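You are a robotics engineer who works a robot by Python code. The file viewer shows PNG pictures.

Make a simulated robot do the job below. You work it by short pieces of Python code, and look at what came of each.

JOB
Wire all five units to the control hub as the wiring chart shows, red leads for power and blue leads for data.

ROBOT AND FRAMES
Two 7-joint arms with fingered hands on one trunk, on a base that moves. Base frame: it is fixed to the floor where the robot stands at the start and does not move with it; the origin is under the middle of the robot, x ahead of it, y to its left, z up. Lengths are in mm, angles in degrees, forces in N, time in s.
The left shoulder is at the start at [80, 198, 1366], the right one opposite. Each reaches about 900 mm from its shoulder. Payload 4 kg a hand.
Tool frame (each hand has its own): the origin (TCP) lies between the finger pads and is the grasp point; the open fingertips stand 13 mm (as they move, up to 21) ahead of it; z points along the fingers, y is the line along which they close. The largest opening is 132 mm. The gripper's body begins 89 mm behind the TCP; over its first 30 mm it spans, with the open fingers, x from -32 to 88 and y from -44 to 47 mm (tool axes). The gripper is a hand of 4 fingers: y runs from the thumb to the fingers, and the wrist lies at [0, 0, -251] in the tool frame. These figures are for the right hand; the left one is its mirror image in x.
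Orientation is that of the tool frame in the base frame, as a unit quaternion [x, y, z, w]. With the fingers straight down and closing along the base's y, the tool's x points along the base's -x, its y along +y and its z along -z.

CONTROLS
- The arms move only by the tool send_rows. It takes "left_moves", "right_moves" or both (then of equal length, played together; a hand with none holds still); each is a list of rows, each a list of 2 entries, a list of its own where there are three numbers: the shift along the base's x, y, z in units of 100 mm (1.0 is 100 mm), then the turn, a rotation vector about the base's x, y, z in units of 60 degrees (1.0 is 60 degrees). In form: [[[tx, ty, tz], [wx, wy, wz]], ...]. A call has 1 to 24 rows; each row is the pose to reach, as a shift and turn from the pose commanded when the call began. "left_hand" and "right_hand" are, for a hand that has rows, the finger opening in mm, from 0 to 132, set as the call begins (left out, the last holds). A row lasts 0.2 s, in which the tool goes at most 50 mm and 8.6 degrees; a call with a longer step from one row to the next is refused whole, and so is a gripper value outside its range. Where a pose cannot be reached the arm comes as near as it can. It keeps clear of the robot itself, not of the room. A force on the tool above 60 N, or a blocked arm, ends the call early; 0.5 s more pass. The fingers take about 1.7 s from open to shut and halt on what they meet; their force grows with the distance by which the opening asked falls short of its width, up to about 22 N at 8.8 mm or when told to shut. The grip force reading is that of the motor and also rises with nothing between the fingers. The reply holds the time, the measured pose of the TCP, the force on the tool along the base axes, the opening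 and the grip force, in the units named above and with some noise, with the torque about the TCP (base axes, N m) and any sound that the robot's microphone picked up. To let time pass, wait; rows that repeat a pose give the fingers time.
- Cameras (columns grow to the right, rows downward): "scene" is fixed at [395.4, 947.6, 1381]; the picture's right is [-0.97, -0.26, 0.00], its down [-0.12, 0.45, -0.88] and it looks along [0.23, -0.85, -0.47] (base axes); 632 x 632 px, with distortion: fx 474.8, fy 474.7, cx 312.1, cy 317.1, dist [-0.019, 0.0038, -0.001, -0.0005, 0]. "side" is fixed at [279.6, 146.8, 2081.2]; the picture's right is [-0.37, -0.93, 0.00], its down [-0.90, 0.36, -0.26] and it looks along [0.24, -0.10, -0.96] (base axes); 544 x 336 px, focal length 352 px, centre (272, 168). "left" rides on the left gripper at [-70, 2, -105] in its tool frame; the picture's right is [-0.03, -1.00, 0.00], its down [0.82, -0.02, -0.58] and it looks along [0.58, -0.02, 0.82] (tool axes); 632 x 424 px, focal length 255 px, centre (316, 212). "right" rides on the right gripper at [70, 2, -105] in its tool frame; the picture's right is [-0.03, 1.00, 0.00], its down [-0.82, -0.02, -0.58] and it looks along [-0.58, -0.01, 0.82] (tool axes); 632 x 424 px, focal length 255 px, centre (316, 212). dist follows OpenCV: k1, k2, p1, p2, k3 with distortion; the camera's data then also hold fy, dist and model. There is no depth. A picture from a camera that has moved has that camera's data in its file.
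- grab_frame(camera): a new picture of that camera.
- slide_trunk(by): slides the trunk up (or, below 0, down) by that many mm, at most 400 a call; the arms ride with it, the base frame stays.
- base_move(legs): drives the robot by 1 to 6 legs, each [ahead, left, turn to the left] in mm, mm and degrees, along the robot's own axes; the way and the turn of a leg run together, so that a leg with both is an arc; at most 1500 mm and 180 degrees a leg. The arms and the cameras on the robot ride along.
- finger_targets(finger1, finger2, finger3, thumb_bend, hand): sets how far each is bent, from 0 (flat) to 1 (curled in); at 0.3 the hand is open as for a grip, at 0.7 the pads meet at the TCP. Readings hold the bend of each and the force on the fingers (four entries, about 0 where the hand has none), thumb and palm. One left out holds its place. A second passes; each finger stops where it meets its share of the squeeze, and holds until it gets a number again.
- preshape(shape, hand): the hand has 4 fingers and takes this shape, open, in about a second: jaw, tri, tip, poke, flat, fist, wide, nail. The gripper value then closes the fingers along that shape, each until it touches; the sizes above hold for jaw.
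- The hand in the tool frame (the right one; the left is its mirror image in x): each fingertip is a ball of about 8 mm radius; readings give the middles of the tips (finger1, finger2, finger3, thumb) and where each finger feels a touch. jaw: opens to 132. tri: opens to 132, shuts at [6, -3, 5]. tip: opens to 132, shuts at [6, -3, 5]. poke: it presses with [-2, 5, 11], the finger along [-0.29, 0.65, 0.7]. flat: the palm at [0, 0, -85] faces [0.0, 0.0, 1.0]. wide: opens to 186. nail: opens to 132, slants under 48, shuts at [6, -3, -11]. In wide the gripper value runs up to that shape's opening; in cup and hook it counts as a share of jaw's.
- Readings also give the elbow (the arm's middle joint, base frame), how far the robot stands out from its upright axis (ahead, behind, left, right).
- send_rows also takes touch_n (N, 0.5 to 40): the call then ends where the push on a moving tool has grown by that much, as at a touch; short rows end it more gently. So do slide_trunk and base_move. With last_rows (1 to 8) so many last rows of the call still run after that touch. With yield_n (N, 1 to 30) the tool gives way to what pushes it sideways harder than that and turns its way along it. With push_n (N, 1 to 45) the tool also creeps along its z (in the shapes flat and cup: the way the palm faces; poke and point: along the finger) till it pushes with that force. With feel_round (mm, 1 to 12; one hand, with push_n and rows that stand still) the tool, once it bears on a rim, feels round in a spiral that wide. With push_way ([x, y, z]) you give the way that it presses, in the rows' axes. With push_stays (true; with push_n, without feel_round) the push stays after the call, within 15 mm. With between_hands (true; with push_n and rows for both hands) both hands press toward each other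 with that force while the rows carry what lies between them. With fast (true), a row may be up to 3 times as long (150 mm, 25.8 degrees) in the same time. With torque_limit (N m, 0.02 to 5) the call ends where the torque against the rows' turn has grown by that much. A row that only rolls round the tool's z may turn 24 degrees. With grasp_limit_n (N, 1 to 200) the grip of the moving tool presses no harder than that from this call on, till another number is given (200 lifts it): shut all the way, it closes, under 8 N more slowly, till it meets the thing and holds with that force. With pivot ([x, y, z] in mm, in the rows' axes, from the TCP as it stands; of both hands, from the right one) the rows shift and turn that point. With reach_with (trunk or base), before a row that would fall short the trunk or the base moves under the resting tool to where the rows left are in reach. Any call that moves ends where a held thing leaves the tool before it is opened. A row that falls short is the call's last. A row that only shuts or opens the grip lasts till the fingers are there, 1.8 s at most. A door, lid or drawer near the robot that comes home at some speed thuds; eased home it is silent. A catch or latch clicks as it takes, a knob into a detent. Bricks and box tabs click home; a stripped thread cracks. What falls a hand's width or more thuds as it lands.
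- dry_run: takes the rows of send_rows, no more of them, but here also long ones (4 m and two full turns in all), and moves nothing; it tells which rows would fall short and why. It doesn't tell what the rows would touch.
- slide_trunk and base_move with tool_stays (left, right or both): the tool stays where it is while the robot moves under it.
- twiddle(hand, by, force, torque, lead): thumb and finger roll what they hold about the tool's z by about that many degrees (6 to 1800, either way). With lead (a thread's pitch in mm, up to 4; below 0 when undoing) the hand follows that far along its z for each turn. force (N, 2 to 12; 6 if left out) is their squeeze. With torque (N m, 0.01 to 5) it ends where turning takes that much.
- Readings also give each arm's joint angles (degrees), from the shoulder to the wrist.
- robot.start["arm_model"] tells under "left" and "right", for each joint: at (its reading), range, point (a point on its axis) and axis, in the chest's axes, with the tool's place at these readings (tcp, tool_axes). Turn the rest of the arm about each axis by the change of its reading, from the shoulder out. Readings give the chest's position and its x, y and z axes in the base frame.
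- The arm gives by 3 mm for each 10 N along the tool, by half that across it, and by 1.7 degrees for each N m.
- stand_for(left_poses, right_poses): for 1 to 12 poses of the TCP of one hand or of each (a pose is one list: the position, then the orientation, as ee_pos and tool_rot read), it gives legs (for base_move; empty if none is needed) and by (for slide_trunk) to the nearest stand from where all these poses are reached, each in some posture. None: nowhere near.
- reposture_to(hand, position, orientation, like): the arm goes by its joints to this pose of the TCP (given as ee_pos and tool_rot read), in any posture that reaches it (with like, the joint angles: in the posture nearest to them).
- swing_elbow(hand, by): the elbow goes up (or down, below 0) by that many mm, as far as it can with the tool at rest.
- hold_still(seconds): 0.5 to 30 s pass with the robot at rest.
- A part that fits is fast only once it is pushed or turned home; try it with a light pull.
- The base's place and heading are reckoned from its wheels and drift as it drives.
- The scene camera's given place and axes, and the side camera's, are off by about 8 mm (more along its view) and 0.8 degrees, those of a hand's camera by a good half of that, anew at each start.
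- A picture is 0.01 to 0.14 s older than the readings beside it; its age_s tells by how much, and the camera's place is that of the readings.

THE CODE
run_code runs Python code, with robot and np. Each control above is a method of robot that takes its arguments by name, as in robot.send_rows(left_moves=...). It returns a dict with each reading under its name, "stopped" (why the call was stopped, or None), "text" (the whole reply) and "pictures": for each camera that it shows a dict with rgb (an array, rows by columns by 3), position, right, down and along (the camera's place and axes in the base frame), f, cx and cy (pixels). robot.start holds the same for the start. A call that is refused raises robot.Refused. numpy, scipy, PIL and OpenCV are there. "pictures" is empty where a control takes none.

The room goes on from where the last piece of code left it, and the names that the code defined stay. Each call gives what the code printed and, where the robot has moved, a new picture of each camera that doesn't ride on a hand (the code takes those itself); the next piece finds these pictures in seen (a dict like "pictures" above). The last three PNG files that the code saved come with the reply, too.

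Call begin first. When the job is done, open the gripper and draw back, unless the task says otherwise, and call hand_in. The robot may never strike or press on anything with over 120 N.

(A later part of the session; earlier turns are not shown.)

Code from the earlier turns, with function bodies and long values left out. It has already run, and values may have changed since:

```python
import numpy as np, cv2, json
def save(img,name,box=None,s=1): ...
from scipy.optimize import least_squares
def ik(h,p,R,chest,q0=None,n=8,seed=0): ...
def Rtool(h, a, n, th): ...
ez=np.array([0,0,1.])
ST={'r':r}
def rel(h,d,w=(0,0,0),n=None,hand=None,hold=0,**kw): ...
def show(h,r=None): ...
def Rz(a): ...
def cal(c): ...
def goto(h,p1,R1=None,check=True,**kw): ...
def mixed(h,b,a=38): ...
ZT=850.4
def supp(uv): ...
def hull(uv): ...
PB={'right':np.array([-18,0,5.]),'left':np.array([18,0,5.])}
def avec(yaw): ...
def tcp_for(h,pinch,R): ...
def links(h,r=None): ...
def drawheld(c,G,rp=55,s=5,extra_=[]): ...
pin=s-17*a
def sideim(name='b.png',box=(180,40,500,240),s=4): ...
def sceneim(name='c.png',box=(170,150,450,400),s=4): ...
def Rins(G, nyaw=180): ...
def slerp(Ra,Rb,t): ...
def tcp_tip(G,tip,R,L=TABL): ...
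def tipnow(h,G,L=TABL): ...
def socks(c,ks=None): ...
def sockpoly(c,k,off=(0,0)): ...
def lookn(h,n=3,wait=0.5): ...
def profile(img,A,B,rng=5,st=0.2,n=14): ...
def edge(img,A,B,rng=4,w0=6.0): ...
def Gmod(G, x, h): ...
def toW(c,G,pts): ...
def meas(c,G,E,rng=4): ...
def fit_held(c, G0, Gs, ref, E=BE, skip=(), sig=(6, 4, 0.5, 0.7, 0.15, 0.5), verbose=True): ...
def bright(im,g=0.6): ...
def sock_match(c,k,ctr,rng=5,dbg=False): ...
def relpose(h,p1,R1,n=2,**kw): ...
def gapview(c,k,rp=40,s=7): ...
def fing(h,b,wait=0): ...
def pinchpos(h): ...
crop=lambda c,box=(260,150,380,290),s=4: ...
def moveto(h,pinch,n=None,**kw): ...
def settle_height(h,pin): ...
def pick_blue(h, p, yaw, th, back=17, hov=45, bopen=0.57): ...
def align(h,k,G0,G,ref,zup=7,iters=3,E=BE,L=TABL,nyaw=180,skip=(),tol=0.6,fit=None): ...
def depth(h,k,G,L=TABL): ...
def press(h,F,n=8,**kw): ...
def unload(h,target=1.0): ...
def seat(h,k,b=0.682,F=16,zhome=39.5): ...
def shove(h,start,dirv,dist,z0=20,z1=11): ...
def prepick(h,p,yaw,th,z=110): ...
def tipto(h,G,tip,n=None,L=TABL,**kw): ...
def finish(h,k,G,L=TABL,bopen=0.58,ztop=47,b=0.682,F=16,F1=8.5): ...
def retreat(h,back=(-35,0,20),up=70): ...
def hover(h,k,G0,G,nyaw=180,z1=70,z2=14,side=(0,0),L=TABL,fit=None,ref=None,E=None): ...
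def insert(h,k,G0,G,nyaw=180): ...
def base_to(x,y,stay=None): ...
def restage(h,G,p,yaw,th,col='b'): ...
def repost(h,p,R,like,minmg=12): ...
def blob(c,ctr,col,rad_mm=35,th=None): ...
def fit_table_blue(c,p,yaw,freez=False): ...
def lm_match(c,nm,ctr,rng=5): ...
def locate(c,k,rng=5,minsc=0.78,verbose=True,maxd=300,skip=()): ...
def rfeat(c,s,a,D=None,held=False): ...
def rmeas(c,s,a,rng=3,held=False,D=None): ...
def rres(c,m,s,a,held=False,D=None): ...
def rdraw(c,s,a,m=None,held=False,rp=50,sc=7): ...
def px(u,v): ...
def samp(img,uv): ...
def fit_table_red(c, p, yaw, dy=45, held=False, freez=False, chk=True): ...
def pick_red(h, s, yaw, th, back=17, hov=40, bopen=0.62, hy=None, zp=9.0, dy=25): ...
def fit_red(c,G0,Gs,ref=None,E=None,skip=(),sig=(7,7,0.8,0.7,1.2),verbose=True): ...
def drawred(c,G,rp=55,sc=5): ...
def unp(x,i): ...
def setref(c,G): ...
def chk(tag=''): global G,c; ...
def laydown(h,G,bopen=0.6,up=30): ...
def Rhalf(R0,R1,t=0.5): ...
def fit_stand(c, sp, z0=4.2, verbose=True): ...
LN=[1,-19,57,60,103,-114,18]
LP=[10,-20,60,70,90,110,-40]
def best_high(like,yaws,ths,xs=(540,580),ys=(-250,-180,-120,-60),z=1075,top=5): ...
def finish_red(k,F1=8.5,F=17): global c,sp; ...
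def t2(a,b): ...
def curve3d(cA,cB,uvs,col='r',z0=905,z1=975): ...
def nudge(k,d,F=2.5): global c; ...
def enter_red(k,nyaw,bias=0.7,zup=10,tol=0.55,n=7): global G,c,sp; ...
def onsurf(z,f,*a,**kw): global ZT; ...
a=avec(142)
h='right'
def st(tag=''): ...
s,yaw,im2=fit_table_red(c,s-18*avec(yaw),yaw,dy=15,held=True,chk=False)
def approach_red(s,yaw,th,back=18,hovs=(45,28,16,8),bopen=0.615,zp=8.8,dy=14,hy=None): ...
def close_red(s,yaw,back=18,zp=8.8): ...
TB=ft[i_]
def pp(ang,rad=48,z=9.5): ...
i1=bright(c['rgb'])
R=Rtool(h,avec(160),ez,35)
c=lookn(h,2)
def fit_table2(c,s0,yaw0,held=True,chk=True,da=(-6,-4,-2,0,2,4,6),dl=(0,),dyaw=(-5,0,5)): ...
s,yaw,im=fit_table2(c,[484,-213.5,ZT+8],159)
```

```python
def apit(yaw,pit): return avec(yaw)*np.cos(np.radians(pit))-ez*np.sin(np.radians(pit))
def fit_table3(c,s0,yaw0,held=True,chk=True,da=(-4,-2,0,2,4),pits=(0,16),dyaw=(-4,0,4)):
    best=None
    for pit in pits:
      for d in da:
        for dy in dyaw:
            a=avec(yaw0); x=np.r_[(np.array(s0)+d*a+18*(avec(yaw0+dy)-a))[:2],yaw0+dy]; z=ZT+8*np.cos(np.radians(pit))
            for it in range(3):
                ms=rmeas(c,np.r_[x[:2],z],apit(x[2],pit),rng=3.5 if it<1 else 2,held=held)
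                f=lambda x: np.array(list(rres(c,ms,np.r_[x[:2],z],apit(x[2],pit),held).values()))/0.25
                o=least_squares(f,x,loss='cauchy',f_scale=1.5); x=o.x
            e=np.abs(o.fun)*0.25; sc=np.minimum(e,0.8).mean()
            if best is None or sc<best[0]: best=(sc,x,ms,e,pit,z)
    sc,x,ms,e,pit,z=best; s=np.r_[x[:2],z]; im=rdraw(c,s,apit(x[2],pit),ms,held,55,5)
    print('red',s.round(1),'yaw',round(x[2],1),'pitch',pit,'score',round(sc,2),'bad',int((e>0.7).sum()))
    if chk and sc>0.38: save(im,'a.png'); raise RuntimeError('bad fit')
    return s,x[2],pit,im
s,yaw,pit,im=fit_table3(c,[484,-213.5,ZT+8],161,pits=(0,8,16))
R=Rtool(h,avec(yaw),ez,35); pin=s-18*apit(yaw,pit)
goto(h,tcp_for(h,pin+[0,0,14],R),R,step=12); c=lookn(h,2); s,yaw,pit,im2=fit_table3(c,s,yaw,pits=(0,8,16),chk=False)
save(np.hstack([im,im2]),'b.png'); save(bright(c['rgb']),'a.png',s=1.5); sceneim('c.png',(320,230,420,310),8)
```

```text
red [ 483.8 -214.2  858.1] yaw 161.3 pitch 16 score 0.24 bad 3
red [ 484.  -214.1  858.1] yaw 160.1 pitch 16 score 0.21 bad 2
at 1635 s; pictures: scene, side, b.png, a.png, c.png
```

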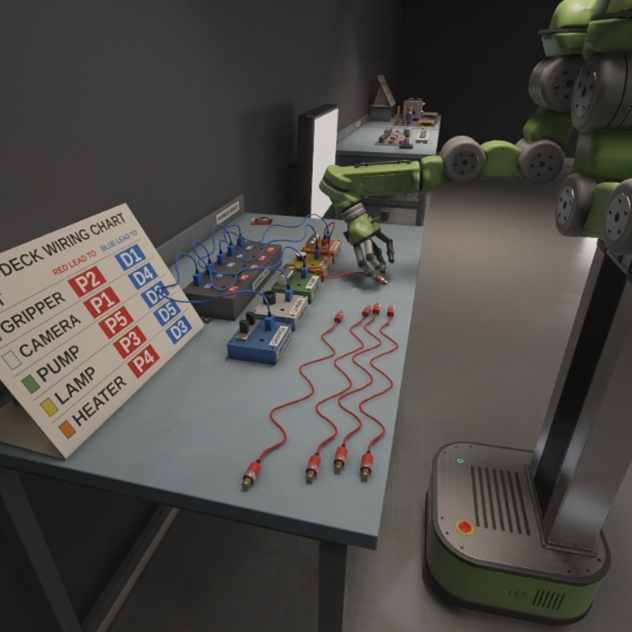

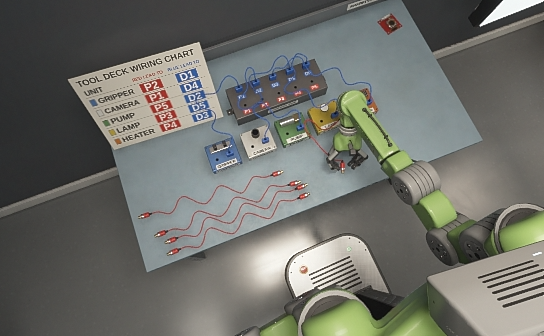

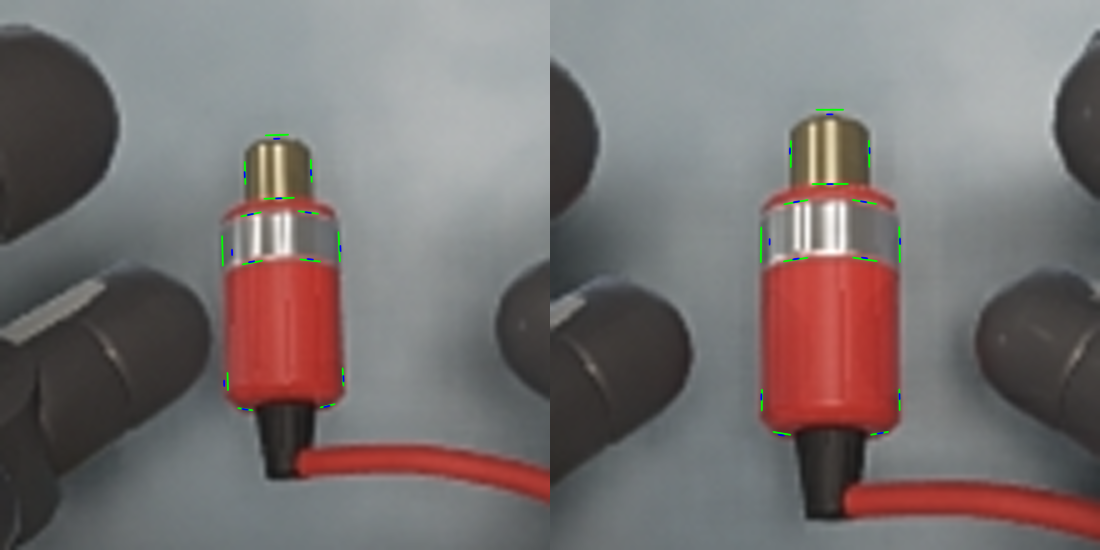

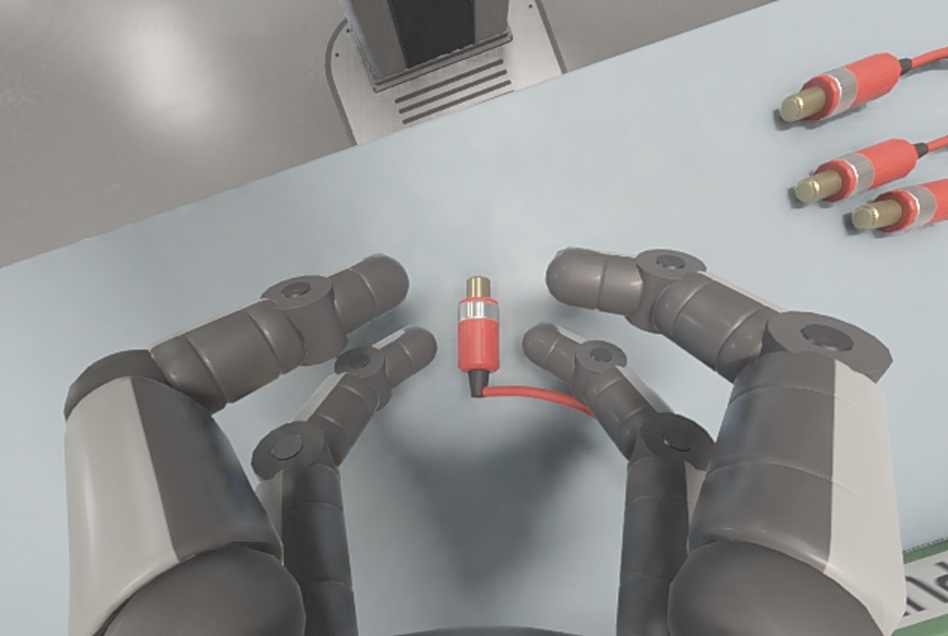

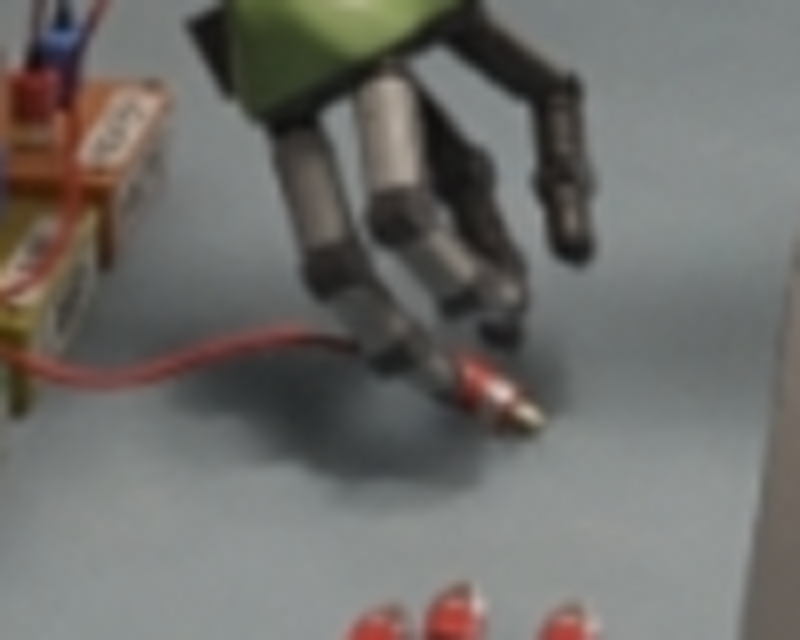

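```python
s,yaw,pit,im=fit_table3(c,s,yaw,pits=(14,17,20,23,26),da=(-1,1),dyaw=(0,),chk=False)
R=Rtool(h,avec(yaw),ez,45); pin=s-18*apit(yaw,pit)
goto(h,tcp_for(h,pin+[0,0,14],R),R,step=8,touch_n=2); show(h)
c=lookn(h,2); s,yaw,pit,im=fit_table3(c,s,yaw,pits=(0,10,14,17,20,23),da=(-2,0,2),dyaw=(0,),chk=False)
save(im,'b.png'); save(bright(c['rgb']),'a.png',s=1.5); sceneim('c.png',(280,150,430,310),6)
```

```text
red [ 484.1 -214.1  858.1] yaw 160.1 pitch 17 score 0.19 bad 2
right [491.5, -216.8, 892.5] F [0.2, 0.0, 0.3] open 38.5 ff [0.0, 0.1, 0.0, 0.1, 0.0, 0.0] q [-3.6, 18.3, 59.3, 1.0, 91.1, -162.5, 9.3] elb [358.4, -296.6, 1172.5] ['stops so far: 1']
red [ 487.7 -214.8  858.4] yaw 158.9 pitch 0 score 0.32 bad 4
at 1637 s; pictures: scene, side, b.png, a.png, c.png
```

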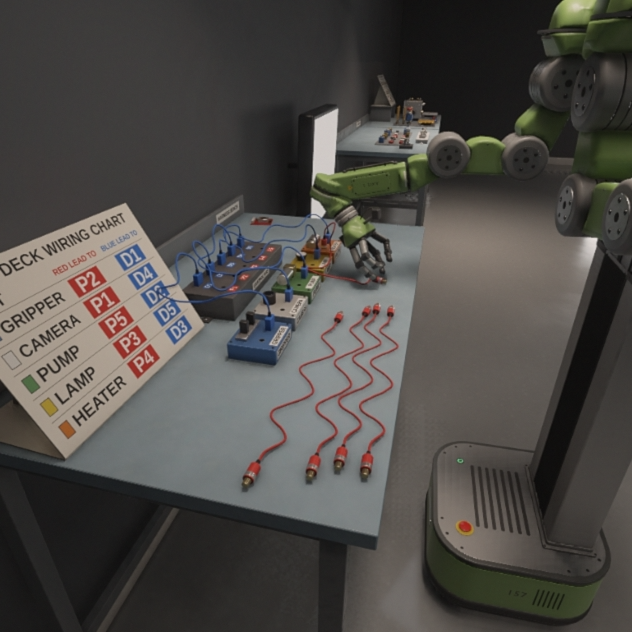

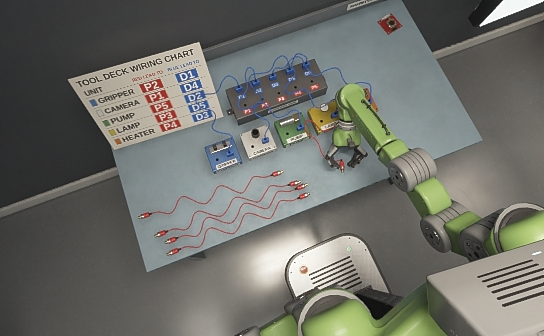

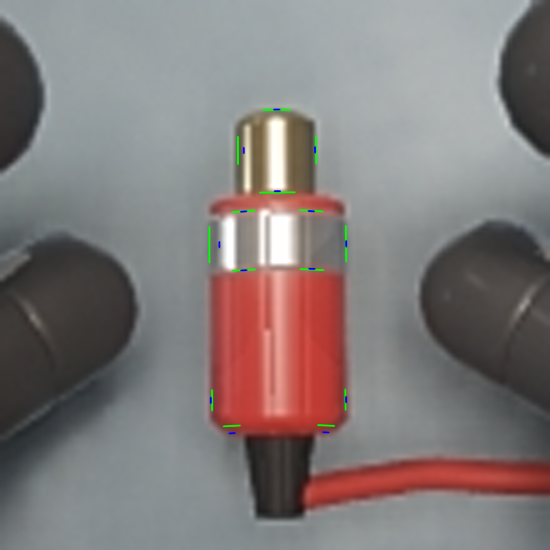

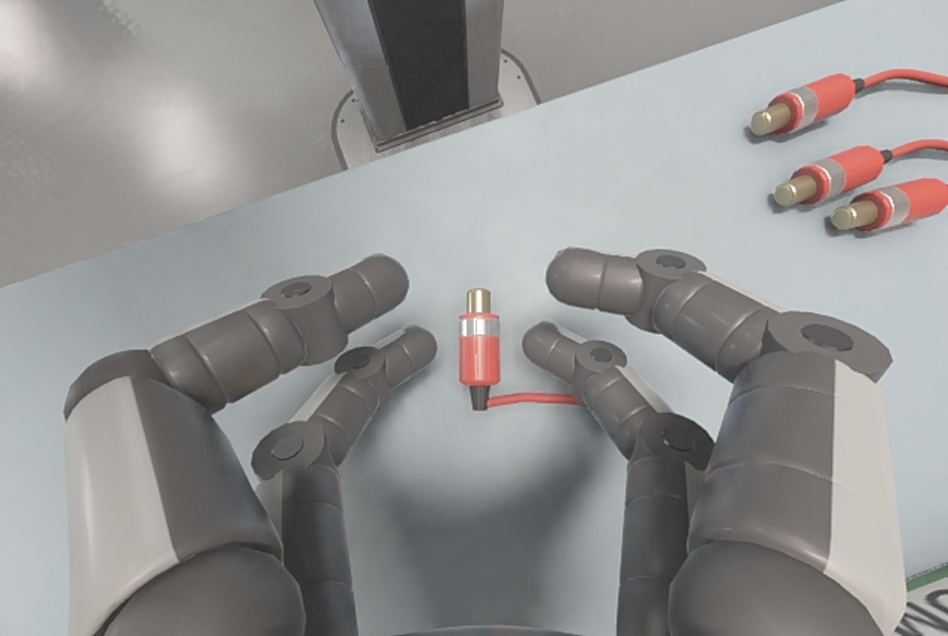

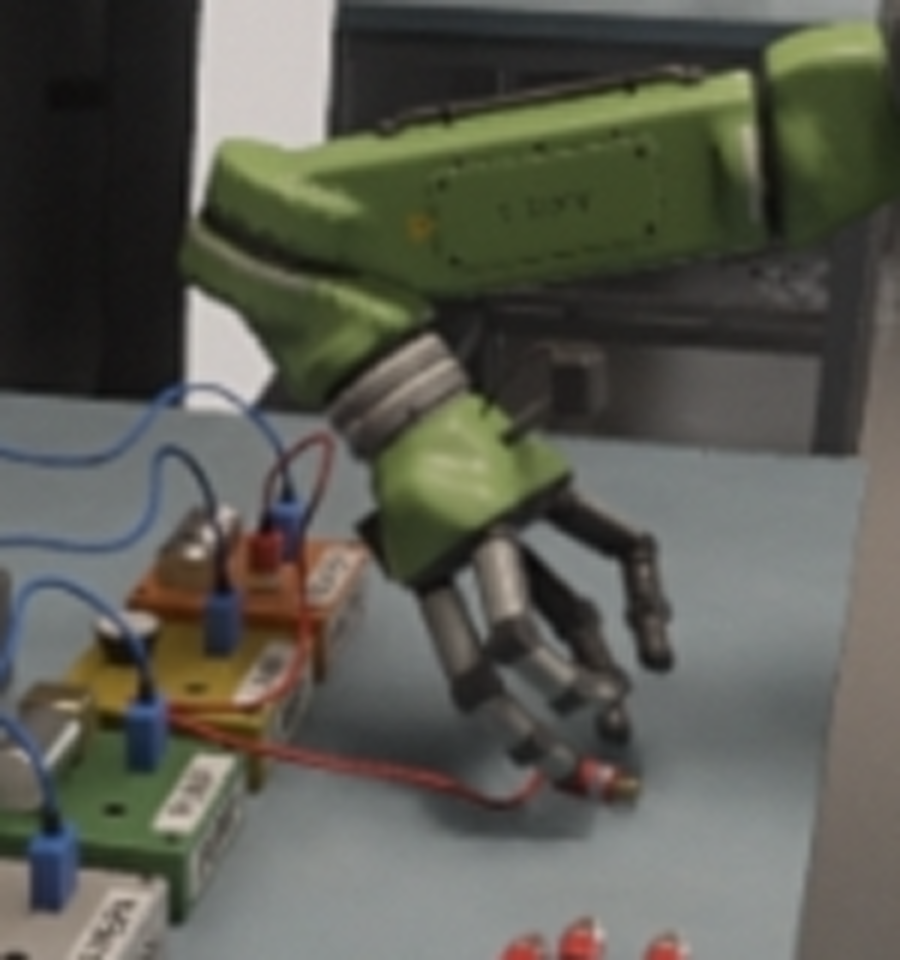

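```python
R=Rtool(h,avec(yaw),ez,38); pin=np.r_[s[:2],ZT+9.8]-17*avec(yaw)
goto(h,tcp_for(h,pin+[0,0,10],R),R,step=8); c=lookn(h,2); s,yaw,pit,im=fit_table3(c,s,yaw,pits=(0,17),da=(-2,0,2),dyaw=(0,),chk=False)
pin=np.r_[s[:2],ZT+9.8]-17*avec(yaw); settle_height(h,pin)
c=lookn(h,2); s,yaw,pit,im2=fit_table3(c,s,yaw,pits=(0,17),da=(-2,0,2),dyaw=(0,),chk=False)
e=pinchpos(h)-(s-17*avec(yaw)); print(e)
if np.linalg.norm(e[:2])<3:
    for b in (0.655,0.72): r=fing(h,b)
c=lookn(h,2); r=ST['r']; print(r[h+'_finger forces'],r[h+'_fingertips'][1:3])
s,yaw,pit,im3=fit_table3(c,s,yaw,pits=(0,17),da=(-2,0,2),dyaw=(0,),chk=False)
save(np.hstack([im2,im3]),'b.png')
```

```text
red [ 489.1 -213.4  858.4] yaw 158.3 pitch 0 score 0.4 bad 4
STOPPED stopped in row 2 (right hand): the force on the tool changed by as much as was asked; the commanded pose now lies on the row's line, as far along as the tool got
pinch height 10.5 ff [0.3, 0.0] off xy [-0.45 -0.03]
red [ 488.8 -214.2  858.4] yaw 159.2 pitch 0 score 0.33 bad 4
[-0.11  0.47  2.47]
[0.1, 6.1, 6.4, 0.0, 0.0, 0.0] [[-17.9, 13.2, 5.9], [-18.5, -14.1, 6.0]]
red [ 488.7 -213.9  858.4] yaw 158.7 pitch 0 score 0.39 bad 4
at 1643 s; pictures: scene, side, b.png
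```

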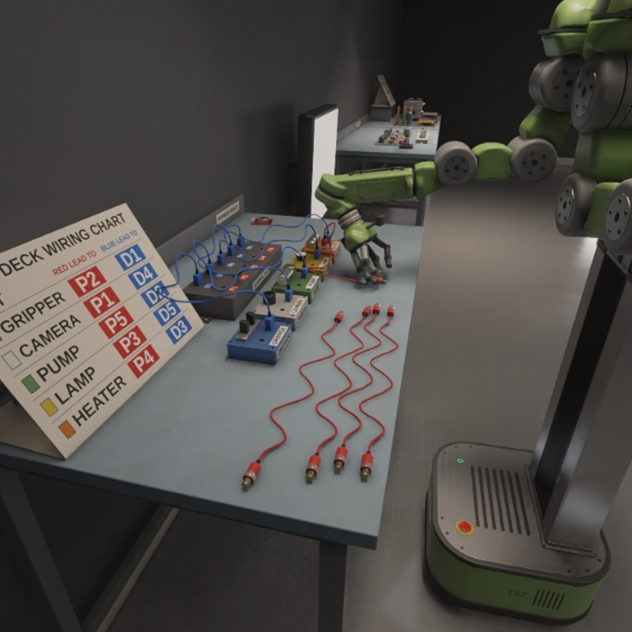

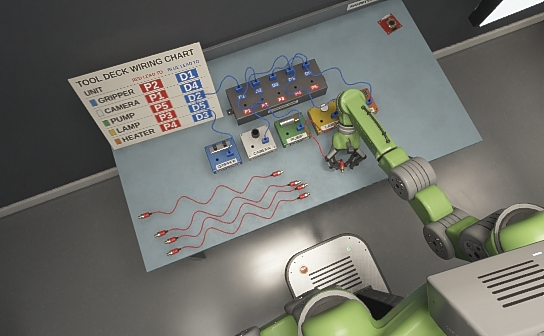

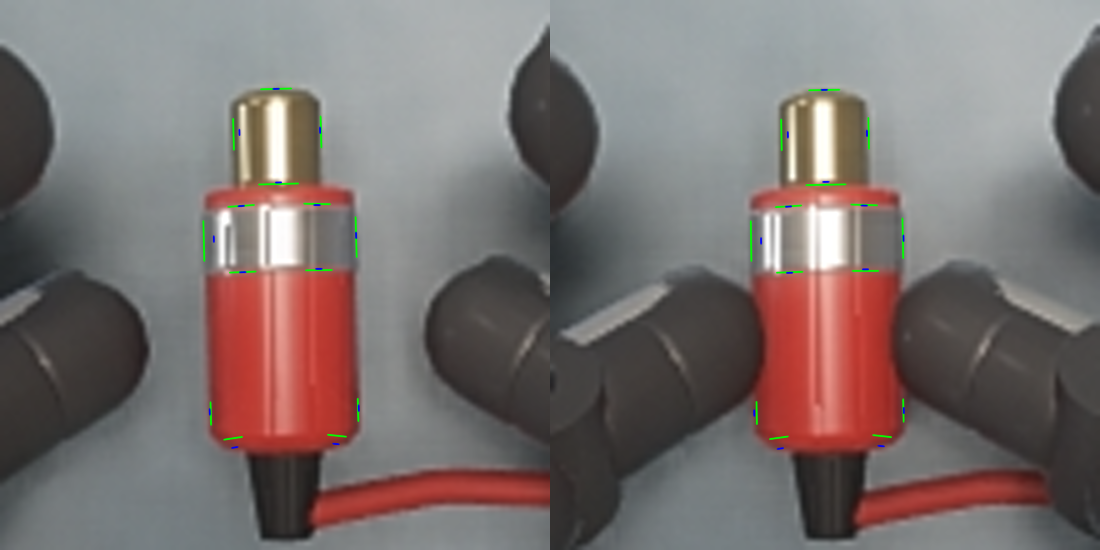

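```python
ims=[]
for p,yw in [((512,-180),148),((520,-145),130),((540,-115),105),((552,-100),88)]:
    R=Rtool(h,avec(yw),ez,38); goto(h,tcp_for(h,[p[0],p[1],ZT+12],R),R,step=10,astep=4); st(pinchpos(h).round(1))
    if yw in (130,88): c=lookn(h,1); ims.append(bright(c['rgb']))
save(np.vstack(ims),'a.png',s=1.5); sceneim('c.png',(280,180,430,330),6)
```

```text
[ 511.  -180.5  861.3] [ 502. -175.  876.] ff [0.1, 5.7, 5.9, 0.0] F None None
[ 520.2 -145.1  862.9] [ 513. -136.  878.] ff [0.1, 5.7, 5.9, 0.0] F None None
[ 539.6 -114.5  864.2] [ 537. -104.  879.] ff [0.0, 5.6, 6.1, 0.0] F None None
[ 551.9 -100.3  862.2] [552. -89. 877.] ff [0.1, 6.3, 7.3, 0.0] F None None
at 1650 s; pictures: scene, side, a.png, c.png
```

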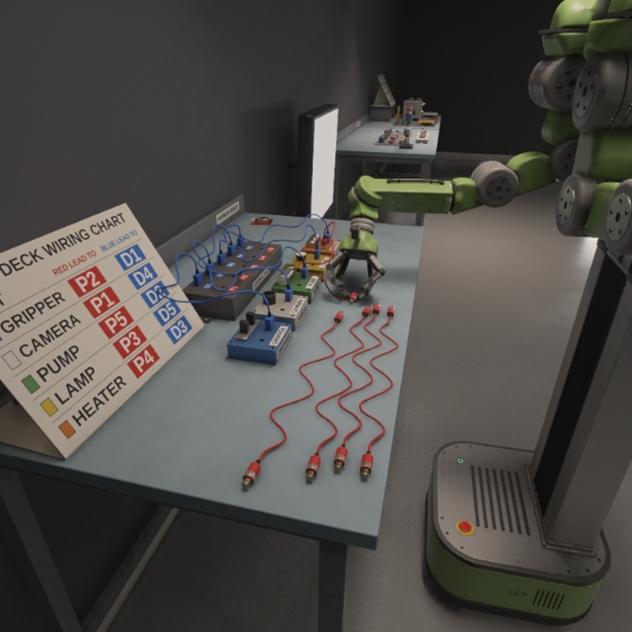

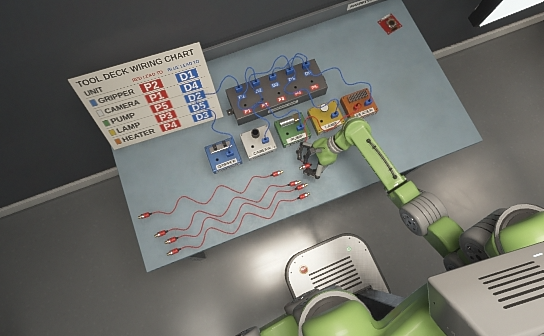

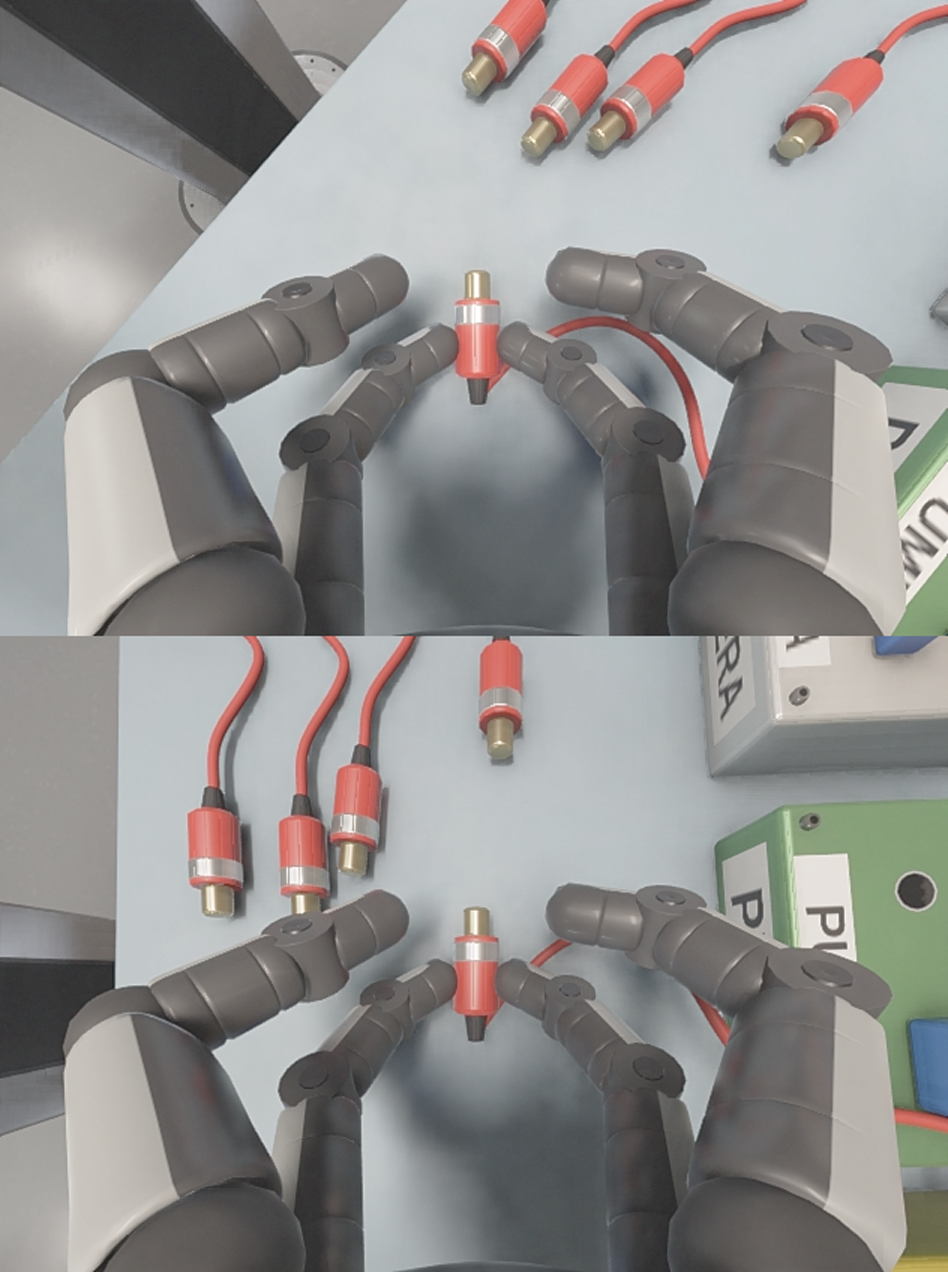

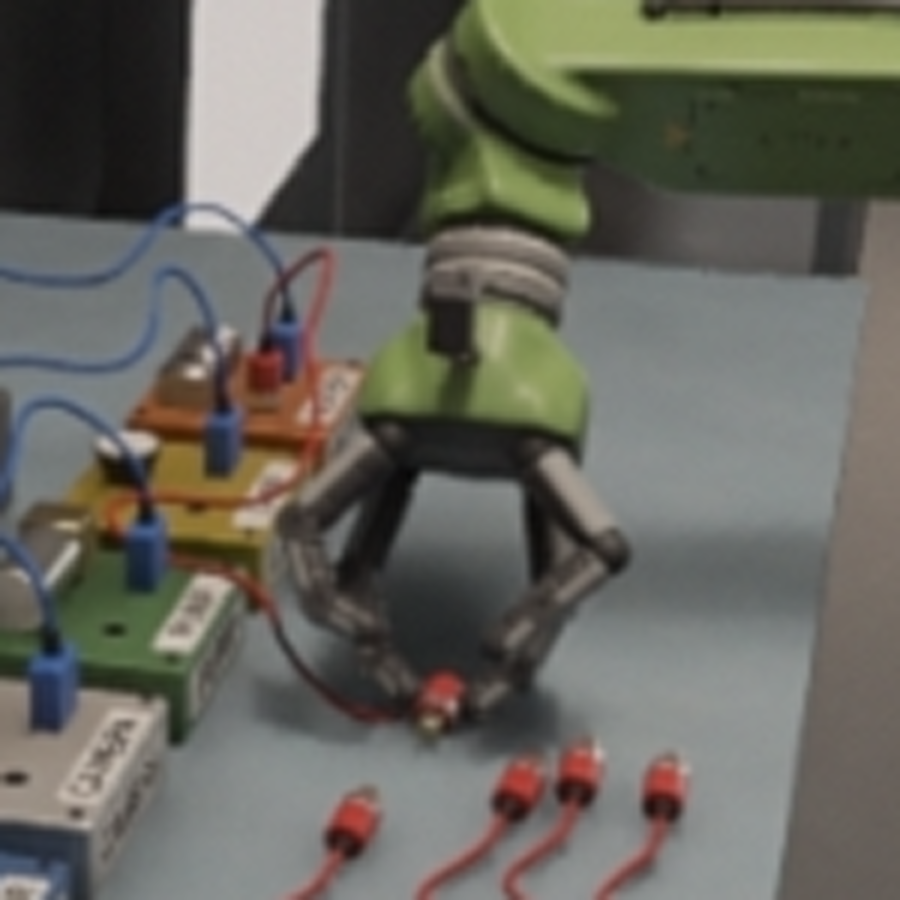

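```python
print(LP,LN)
Rp=Rtool(h,avec(-90),ez,66); Gn=(PB[h]+Rp.T@(18*avec(-90)),Rp.T@Rz(-90))
ch=np.array(ST['r']['chest position']); bx0,by0,_=ST['r']['robot x, y, heading']; print(ch,bx0,by0)
def chest(bx,by,dz=0): return ch+[bx-bx0,by-by0,dz]
for like,nm in ((LP,'P'),(LN,'N')):
    for bx,by in [(55,-110),(55,0),(55,-250)]:
        for yw in (-90,-100):
            R=Rtool(h,avec(yw),ez,66); print(nm,'pick',bx,by,yw,ik(h,tcp_for(h,[550,-350,859],R),R,chest(bx,by),q0=np.array(like,float),n=1)[0])
    R=Rins(Gn,170)
    for bx,by in [(180,-110),(180,0),(180,-250),(215,-110)]:
        print(nm,'ins',bx,by,ik(h,tcp_for(h,[831,-178,935],R),R,chest(bx,by),q0=np.array(like,float),n=1)[0])
```

```text
[10, -20, 60, 70, 90, 110, -40] [1, -19, 57, 60, 103, -114, 18]
[  56.1 -111.5 1332.8] 55.9 -114.1
P pick 55 -110 -90 (np.float64(0.0), 25, array([-24.,   5.,  45.,  27.,  71., 133., -27.]))
P pick 55 -110 -100 (np.float64(0.0), 20, array([-21.,  18.,  34.,  22.,  68., 143., -27.]))
P pick 55 0 -90 (np.float64(0.0), 33, array([-10.,  -5.,  49.,  35.,  77., 116., -25.]))
P pick 55 0 -100 (np.float64(0.0), 29, array([ -9.,   7.,  40.,  31.,  73., 127., -26.]))
P pick 55 -250 -90 (np.float64(0.0), 16, array([-38.,  36.,  14.,  19.,  69., 148., -23.]))
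P pick 55 -250 -100 (np.float64(8.9), 14, array([-35.,  58., -12.,  19.,  75., 149., -15.]))
P ins 180 -110 (np.float64(0.0), 33, array([-18.,  25.,   7.,  86., 130., 117.,  76.]))
P ins 180 0 (np.float64(0.0), 30, array([ -5.,  22.,   5.,  93., 134., 118.,  63.]))
P ins 180 -250 (np.float64(0.0), 31, array([-32.,  36.,   5.,  68., 128., 111.,  94.]))
P ins 215 -110 (np.float64(0.0), 37, array([-19.,  13.,  20.,  86., 127., 120.,  75.]))
N pick 55 -110 -90 (np.float64(0.0), 25, array([ -24.,    5.,   45.,   27.,  -11., -133., -108.]))
N pick 55 -110 -100 (np.float64(0.0), 20, array([ -21.,   18.,   34.,   22.,   -0., -143.,  -95.]))
N pick 55 0 -90 (np.float64(0.0), 29, array([ -10.,   -6.,   52.,   31.,  -26., -115., -127.]))
N pick 55 0 -100 (np.float64(0.0), 28, array([  -9.,    7.,   40.,   30.,  -17., -127., -116.]))
N pick 55 -250 -90 (np.float64(0.0), 16, array([ -38.,   36.,   14.,   19.,    9., -148.,  -84.]))
N pick 55 -250 -100 (np.float64(9.0), 14, array([ -35.,   58.,  -12.,   19.,   16., -149.,  -73.]))
N ins 180 -110 (np.float64(0.0), 33, array([-18.,   2.,  62.,  40.,  19., -99., -32.]))
N ins 180 0 (np.float64(0.0), 31, array([ -5.,  -4.,  64.,  46.,  24., -99., -45.]))
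N ins 180 -250 (np.float64(0.0), 36, array([ -32.,   22.,   41.,   38.,   15., -101.,  -17.]))
N ins 215 -110 (np.float64(0.0), 29, array([ -19.,   -7.,   66.,   48.,   21., -103.,  -30.]))
at 1650 s; pictures: none, as the robot has not moved
```

```python
ims=[]
for p,yw,th,z in [((535,-120),110,36,13),((515,-160),140,30,15),((505,-215),180,26,17),((515,-280),222,30,15),((535,-325),250,35,13),((548,-360),266,38,12)]:
    R=Rtool(h,avec(yw),ez,th); goto(h,tcp_for(h,[p[0],p[1],ZT+z],R),R,step=10,astep=5); st(pinchpos(h).round(1))
    if min(ST['r'][h+'_finger forces'][1:3])<3: break
    if yw in (180,266): c=lookn(h,1); ims.append(bright(c['rgb']))
show(h)
save(np.vstack(ims),'a.png',s=1.5); sceneim('c.png',(280,150,430,300),6); sideim()
```

```text
[ 535.2 -120.8  861.6] [ 531. -110.  876.] ff [0.0, 5.5, 5.5, 0.1] F None None
[ 515.8 -160.4  865.8] [ 506. -152.  879.] ff [0.0, 5.0, 5.5, 0.1] F None None
[ 502.9 -214.1  867.1] [ 489. -214.  880.] ff [0.1, 4.9, 5.4, 0.0] F None None
[ 515.2 -280.4  865.4] [ 506. -289.  879.] ff [0.1, 4.9, 5.4, 0.0] F None None
[ 535.2 -325.3  863.3] [ 531. -336.  878.] ff [0.0, 5.0, 5.3, 0.0] F None None
[ 548.3 -358.7  863.7] [ 548. -370.  879.] ff [0.0, 4.9, 5.3, 0.1] F None None
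right [547.4, -369.7, 878.3] F [0.4, 0.0, 0.2] open 38.3 ff [0.0, 5.1, 5.3, 0.0, 0.1, 0.0] q [-12.4, -4.9, 46.6, 53.0, 9.9, -130.7, -122.3] elb [257.9, -281.9, 1085.2] ['stops so far: 1']
at 1661 s; pictures: scene, side, a.png, c.png, b.png
```

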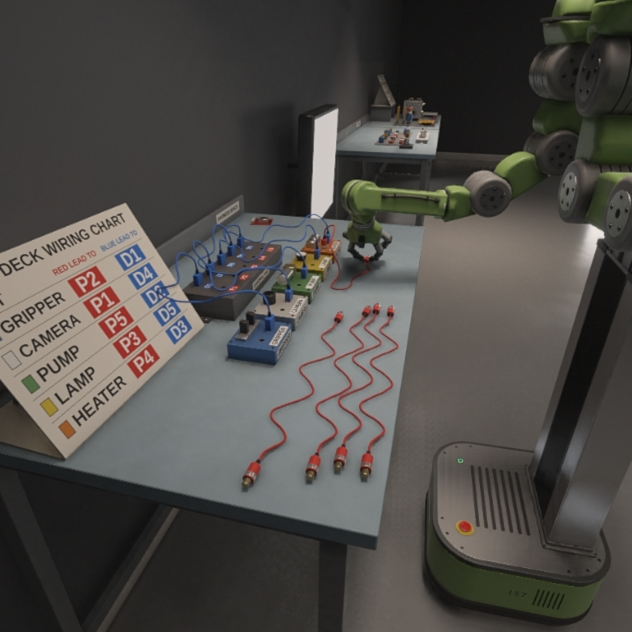

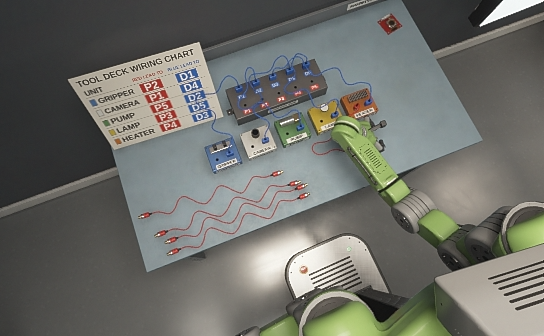

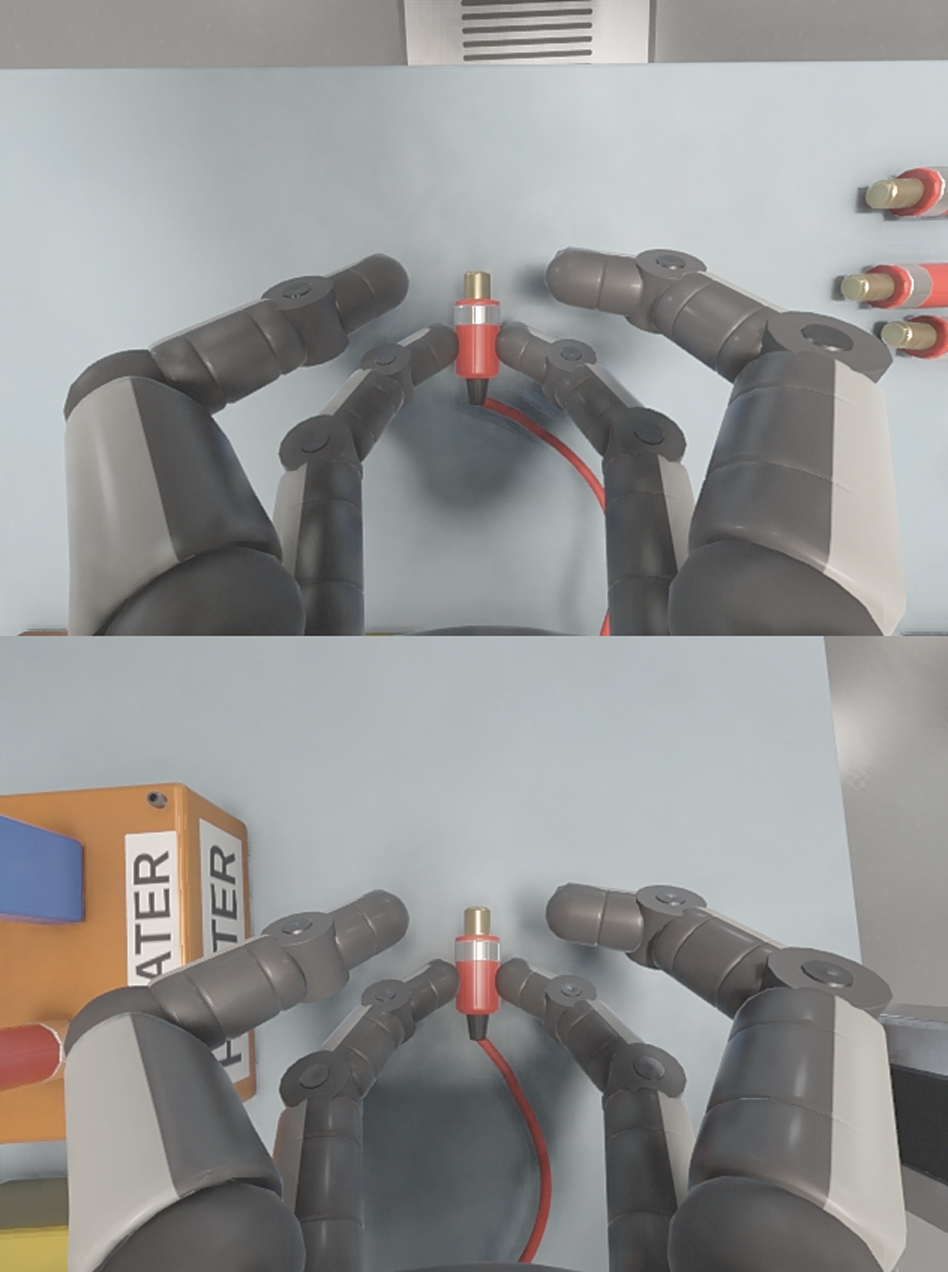

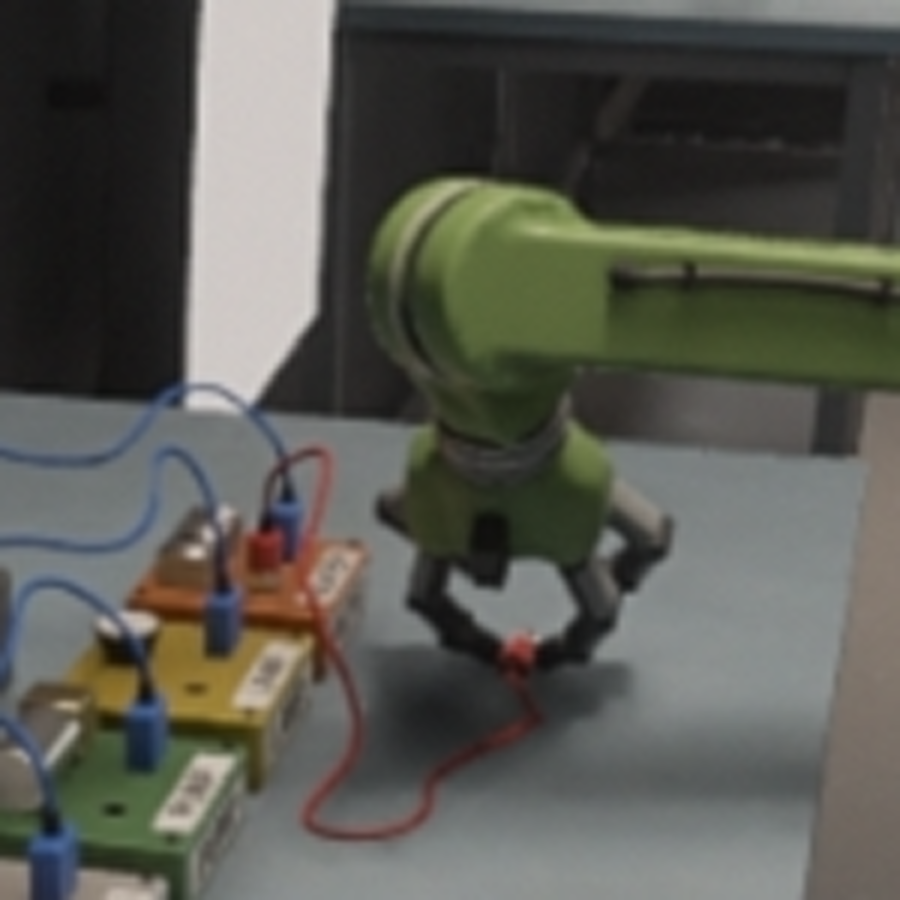

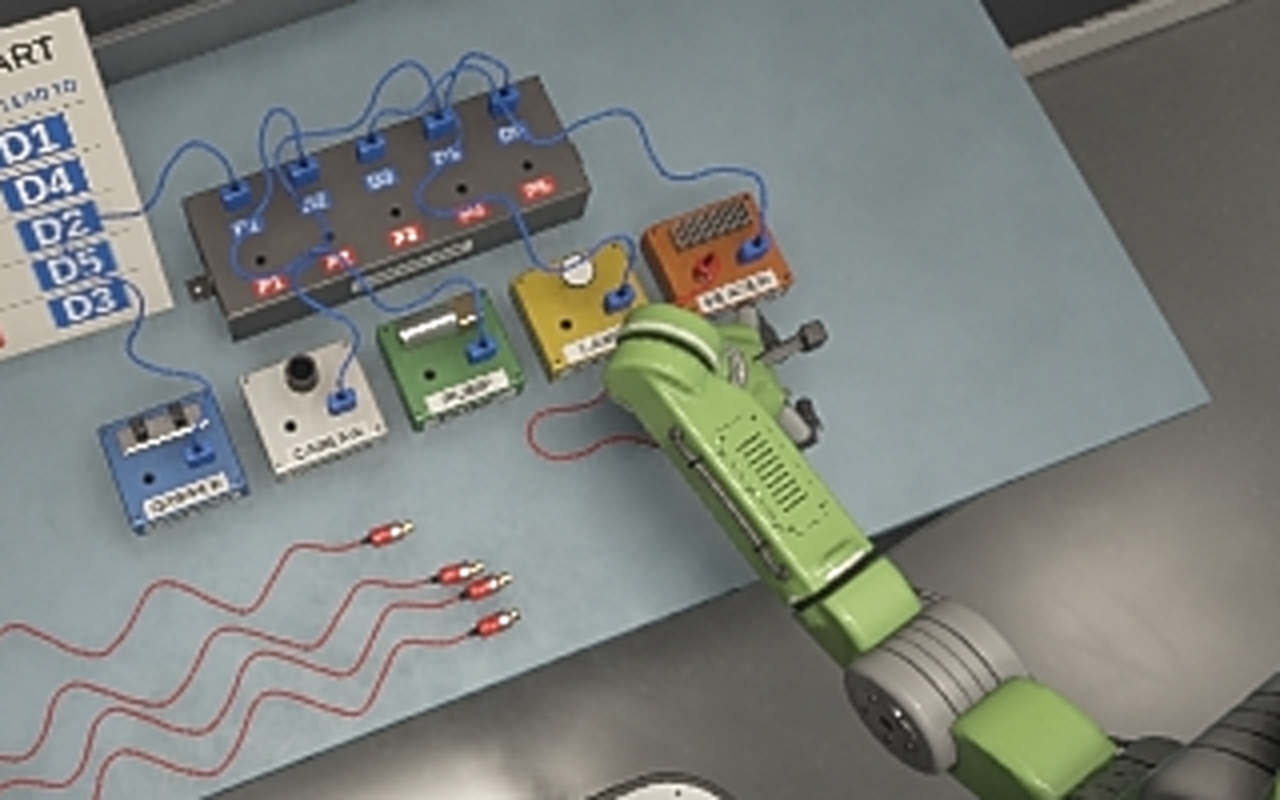

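```python
P0=pinchpos(h); moveto(h,[P0[0],P0[1],ZT+10.5],touch_n=1.5); fing(h,0.64); fing(h,0.622,0.5)
c=lookn(h,2); s,yaw,pit,im=fit_table3(c,pinchpos(h)+17*avec(266),266,pits=(0,17),da=(-2,0,2),chk=False); ims=[im]
for th in (52,66):
    R=Rtool(h,avec(yaw),ez,th); pin=s-18*apit(yaw,pit); pin[2]=max(pin[2],ZT+11.5)
    goto(h,tcp_for(h,pin,R),R,step=8,astep=3); st(pinchpos(h).round(1))
    c=lookn(h,2); s,yaw,pit,im=fit_table3(c,s,yaw,pits=(0,17),da=(-4,-2,0,2,4),chk=True); ims.append(im)
show(h); save(np.hstack(ims),'b.png'); sceneim('c.png',(280,150,450,310),5)
```

```text
STOPPED stopped in row 2 (right hand): the force on the tool changed by as much as was asked; the commanded pose now lies on the row's line, as far along as the tool got
red [ 549.  -375.   858.4] yaw 265.9 pitch 0 score 0.25 bad 3
[ 550.  -358.2  860.9] [ 550. -365.  878.] ff [0.1, 0.0, 0.0, 0.1] F None None
red [ 548.3 -376.   858.4] yaw 265.7 pitch 0 score 0.25 bad 2
[ 549.7 -357.8  862.8] [ 550. -360.  881.] ff [0.1, 0.0, 0.0, 0.0] F None None
red [ 549.4 -375.5  858.4] yaw 265.8 pitch 0 score 0.2 bad 1
right [549.6, -360.4, 881.1] F [-0.5, 0.1, -0.2] open 38.6 ff [0.0, 0.1, 0.1, 0.0, 0.0, 0.1] q [-22.5, 12.3, 31.0, 32.5, -7.0, -137.2, -103.1] elb [299.2, -243.3, 1095.1] ['stops so far: 1']
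at 1669 s; pictures: scene, side, b.png, c.png
```

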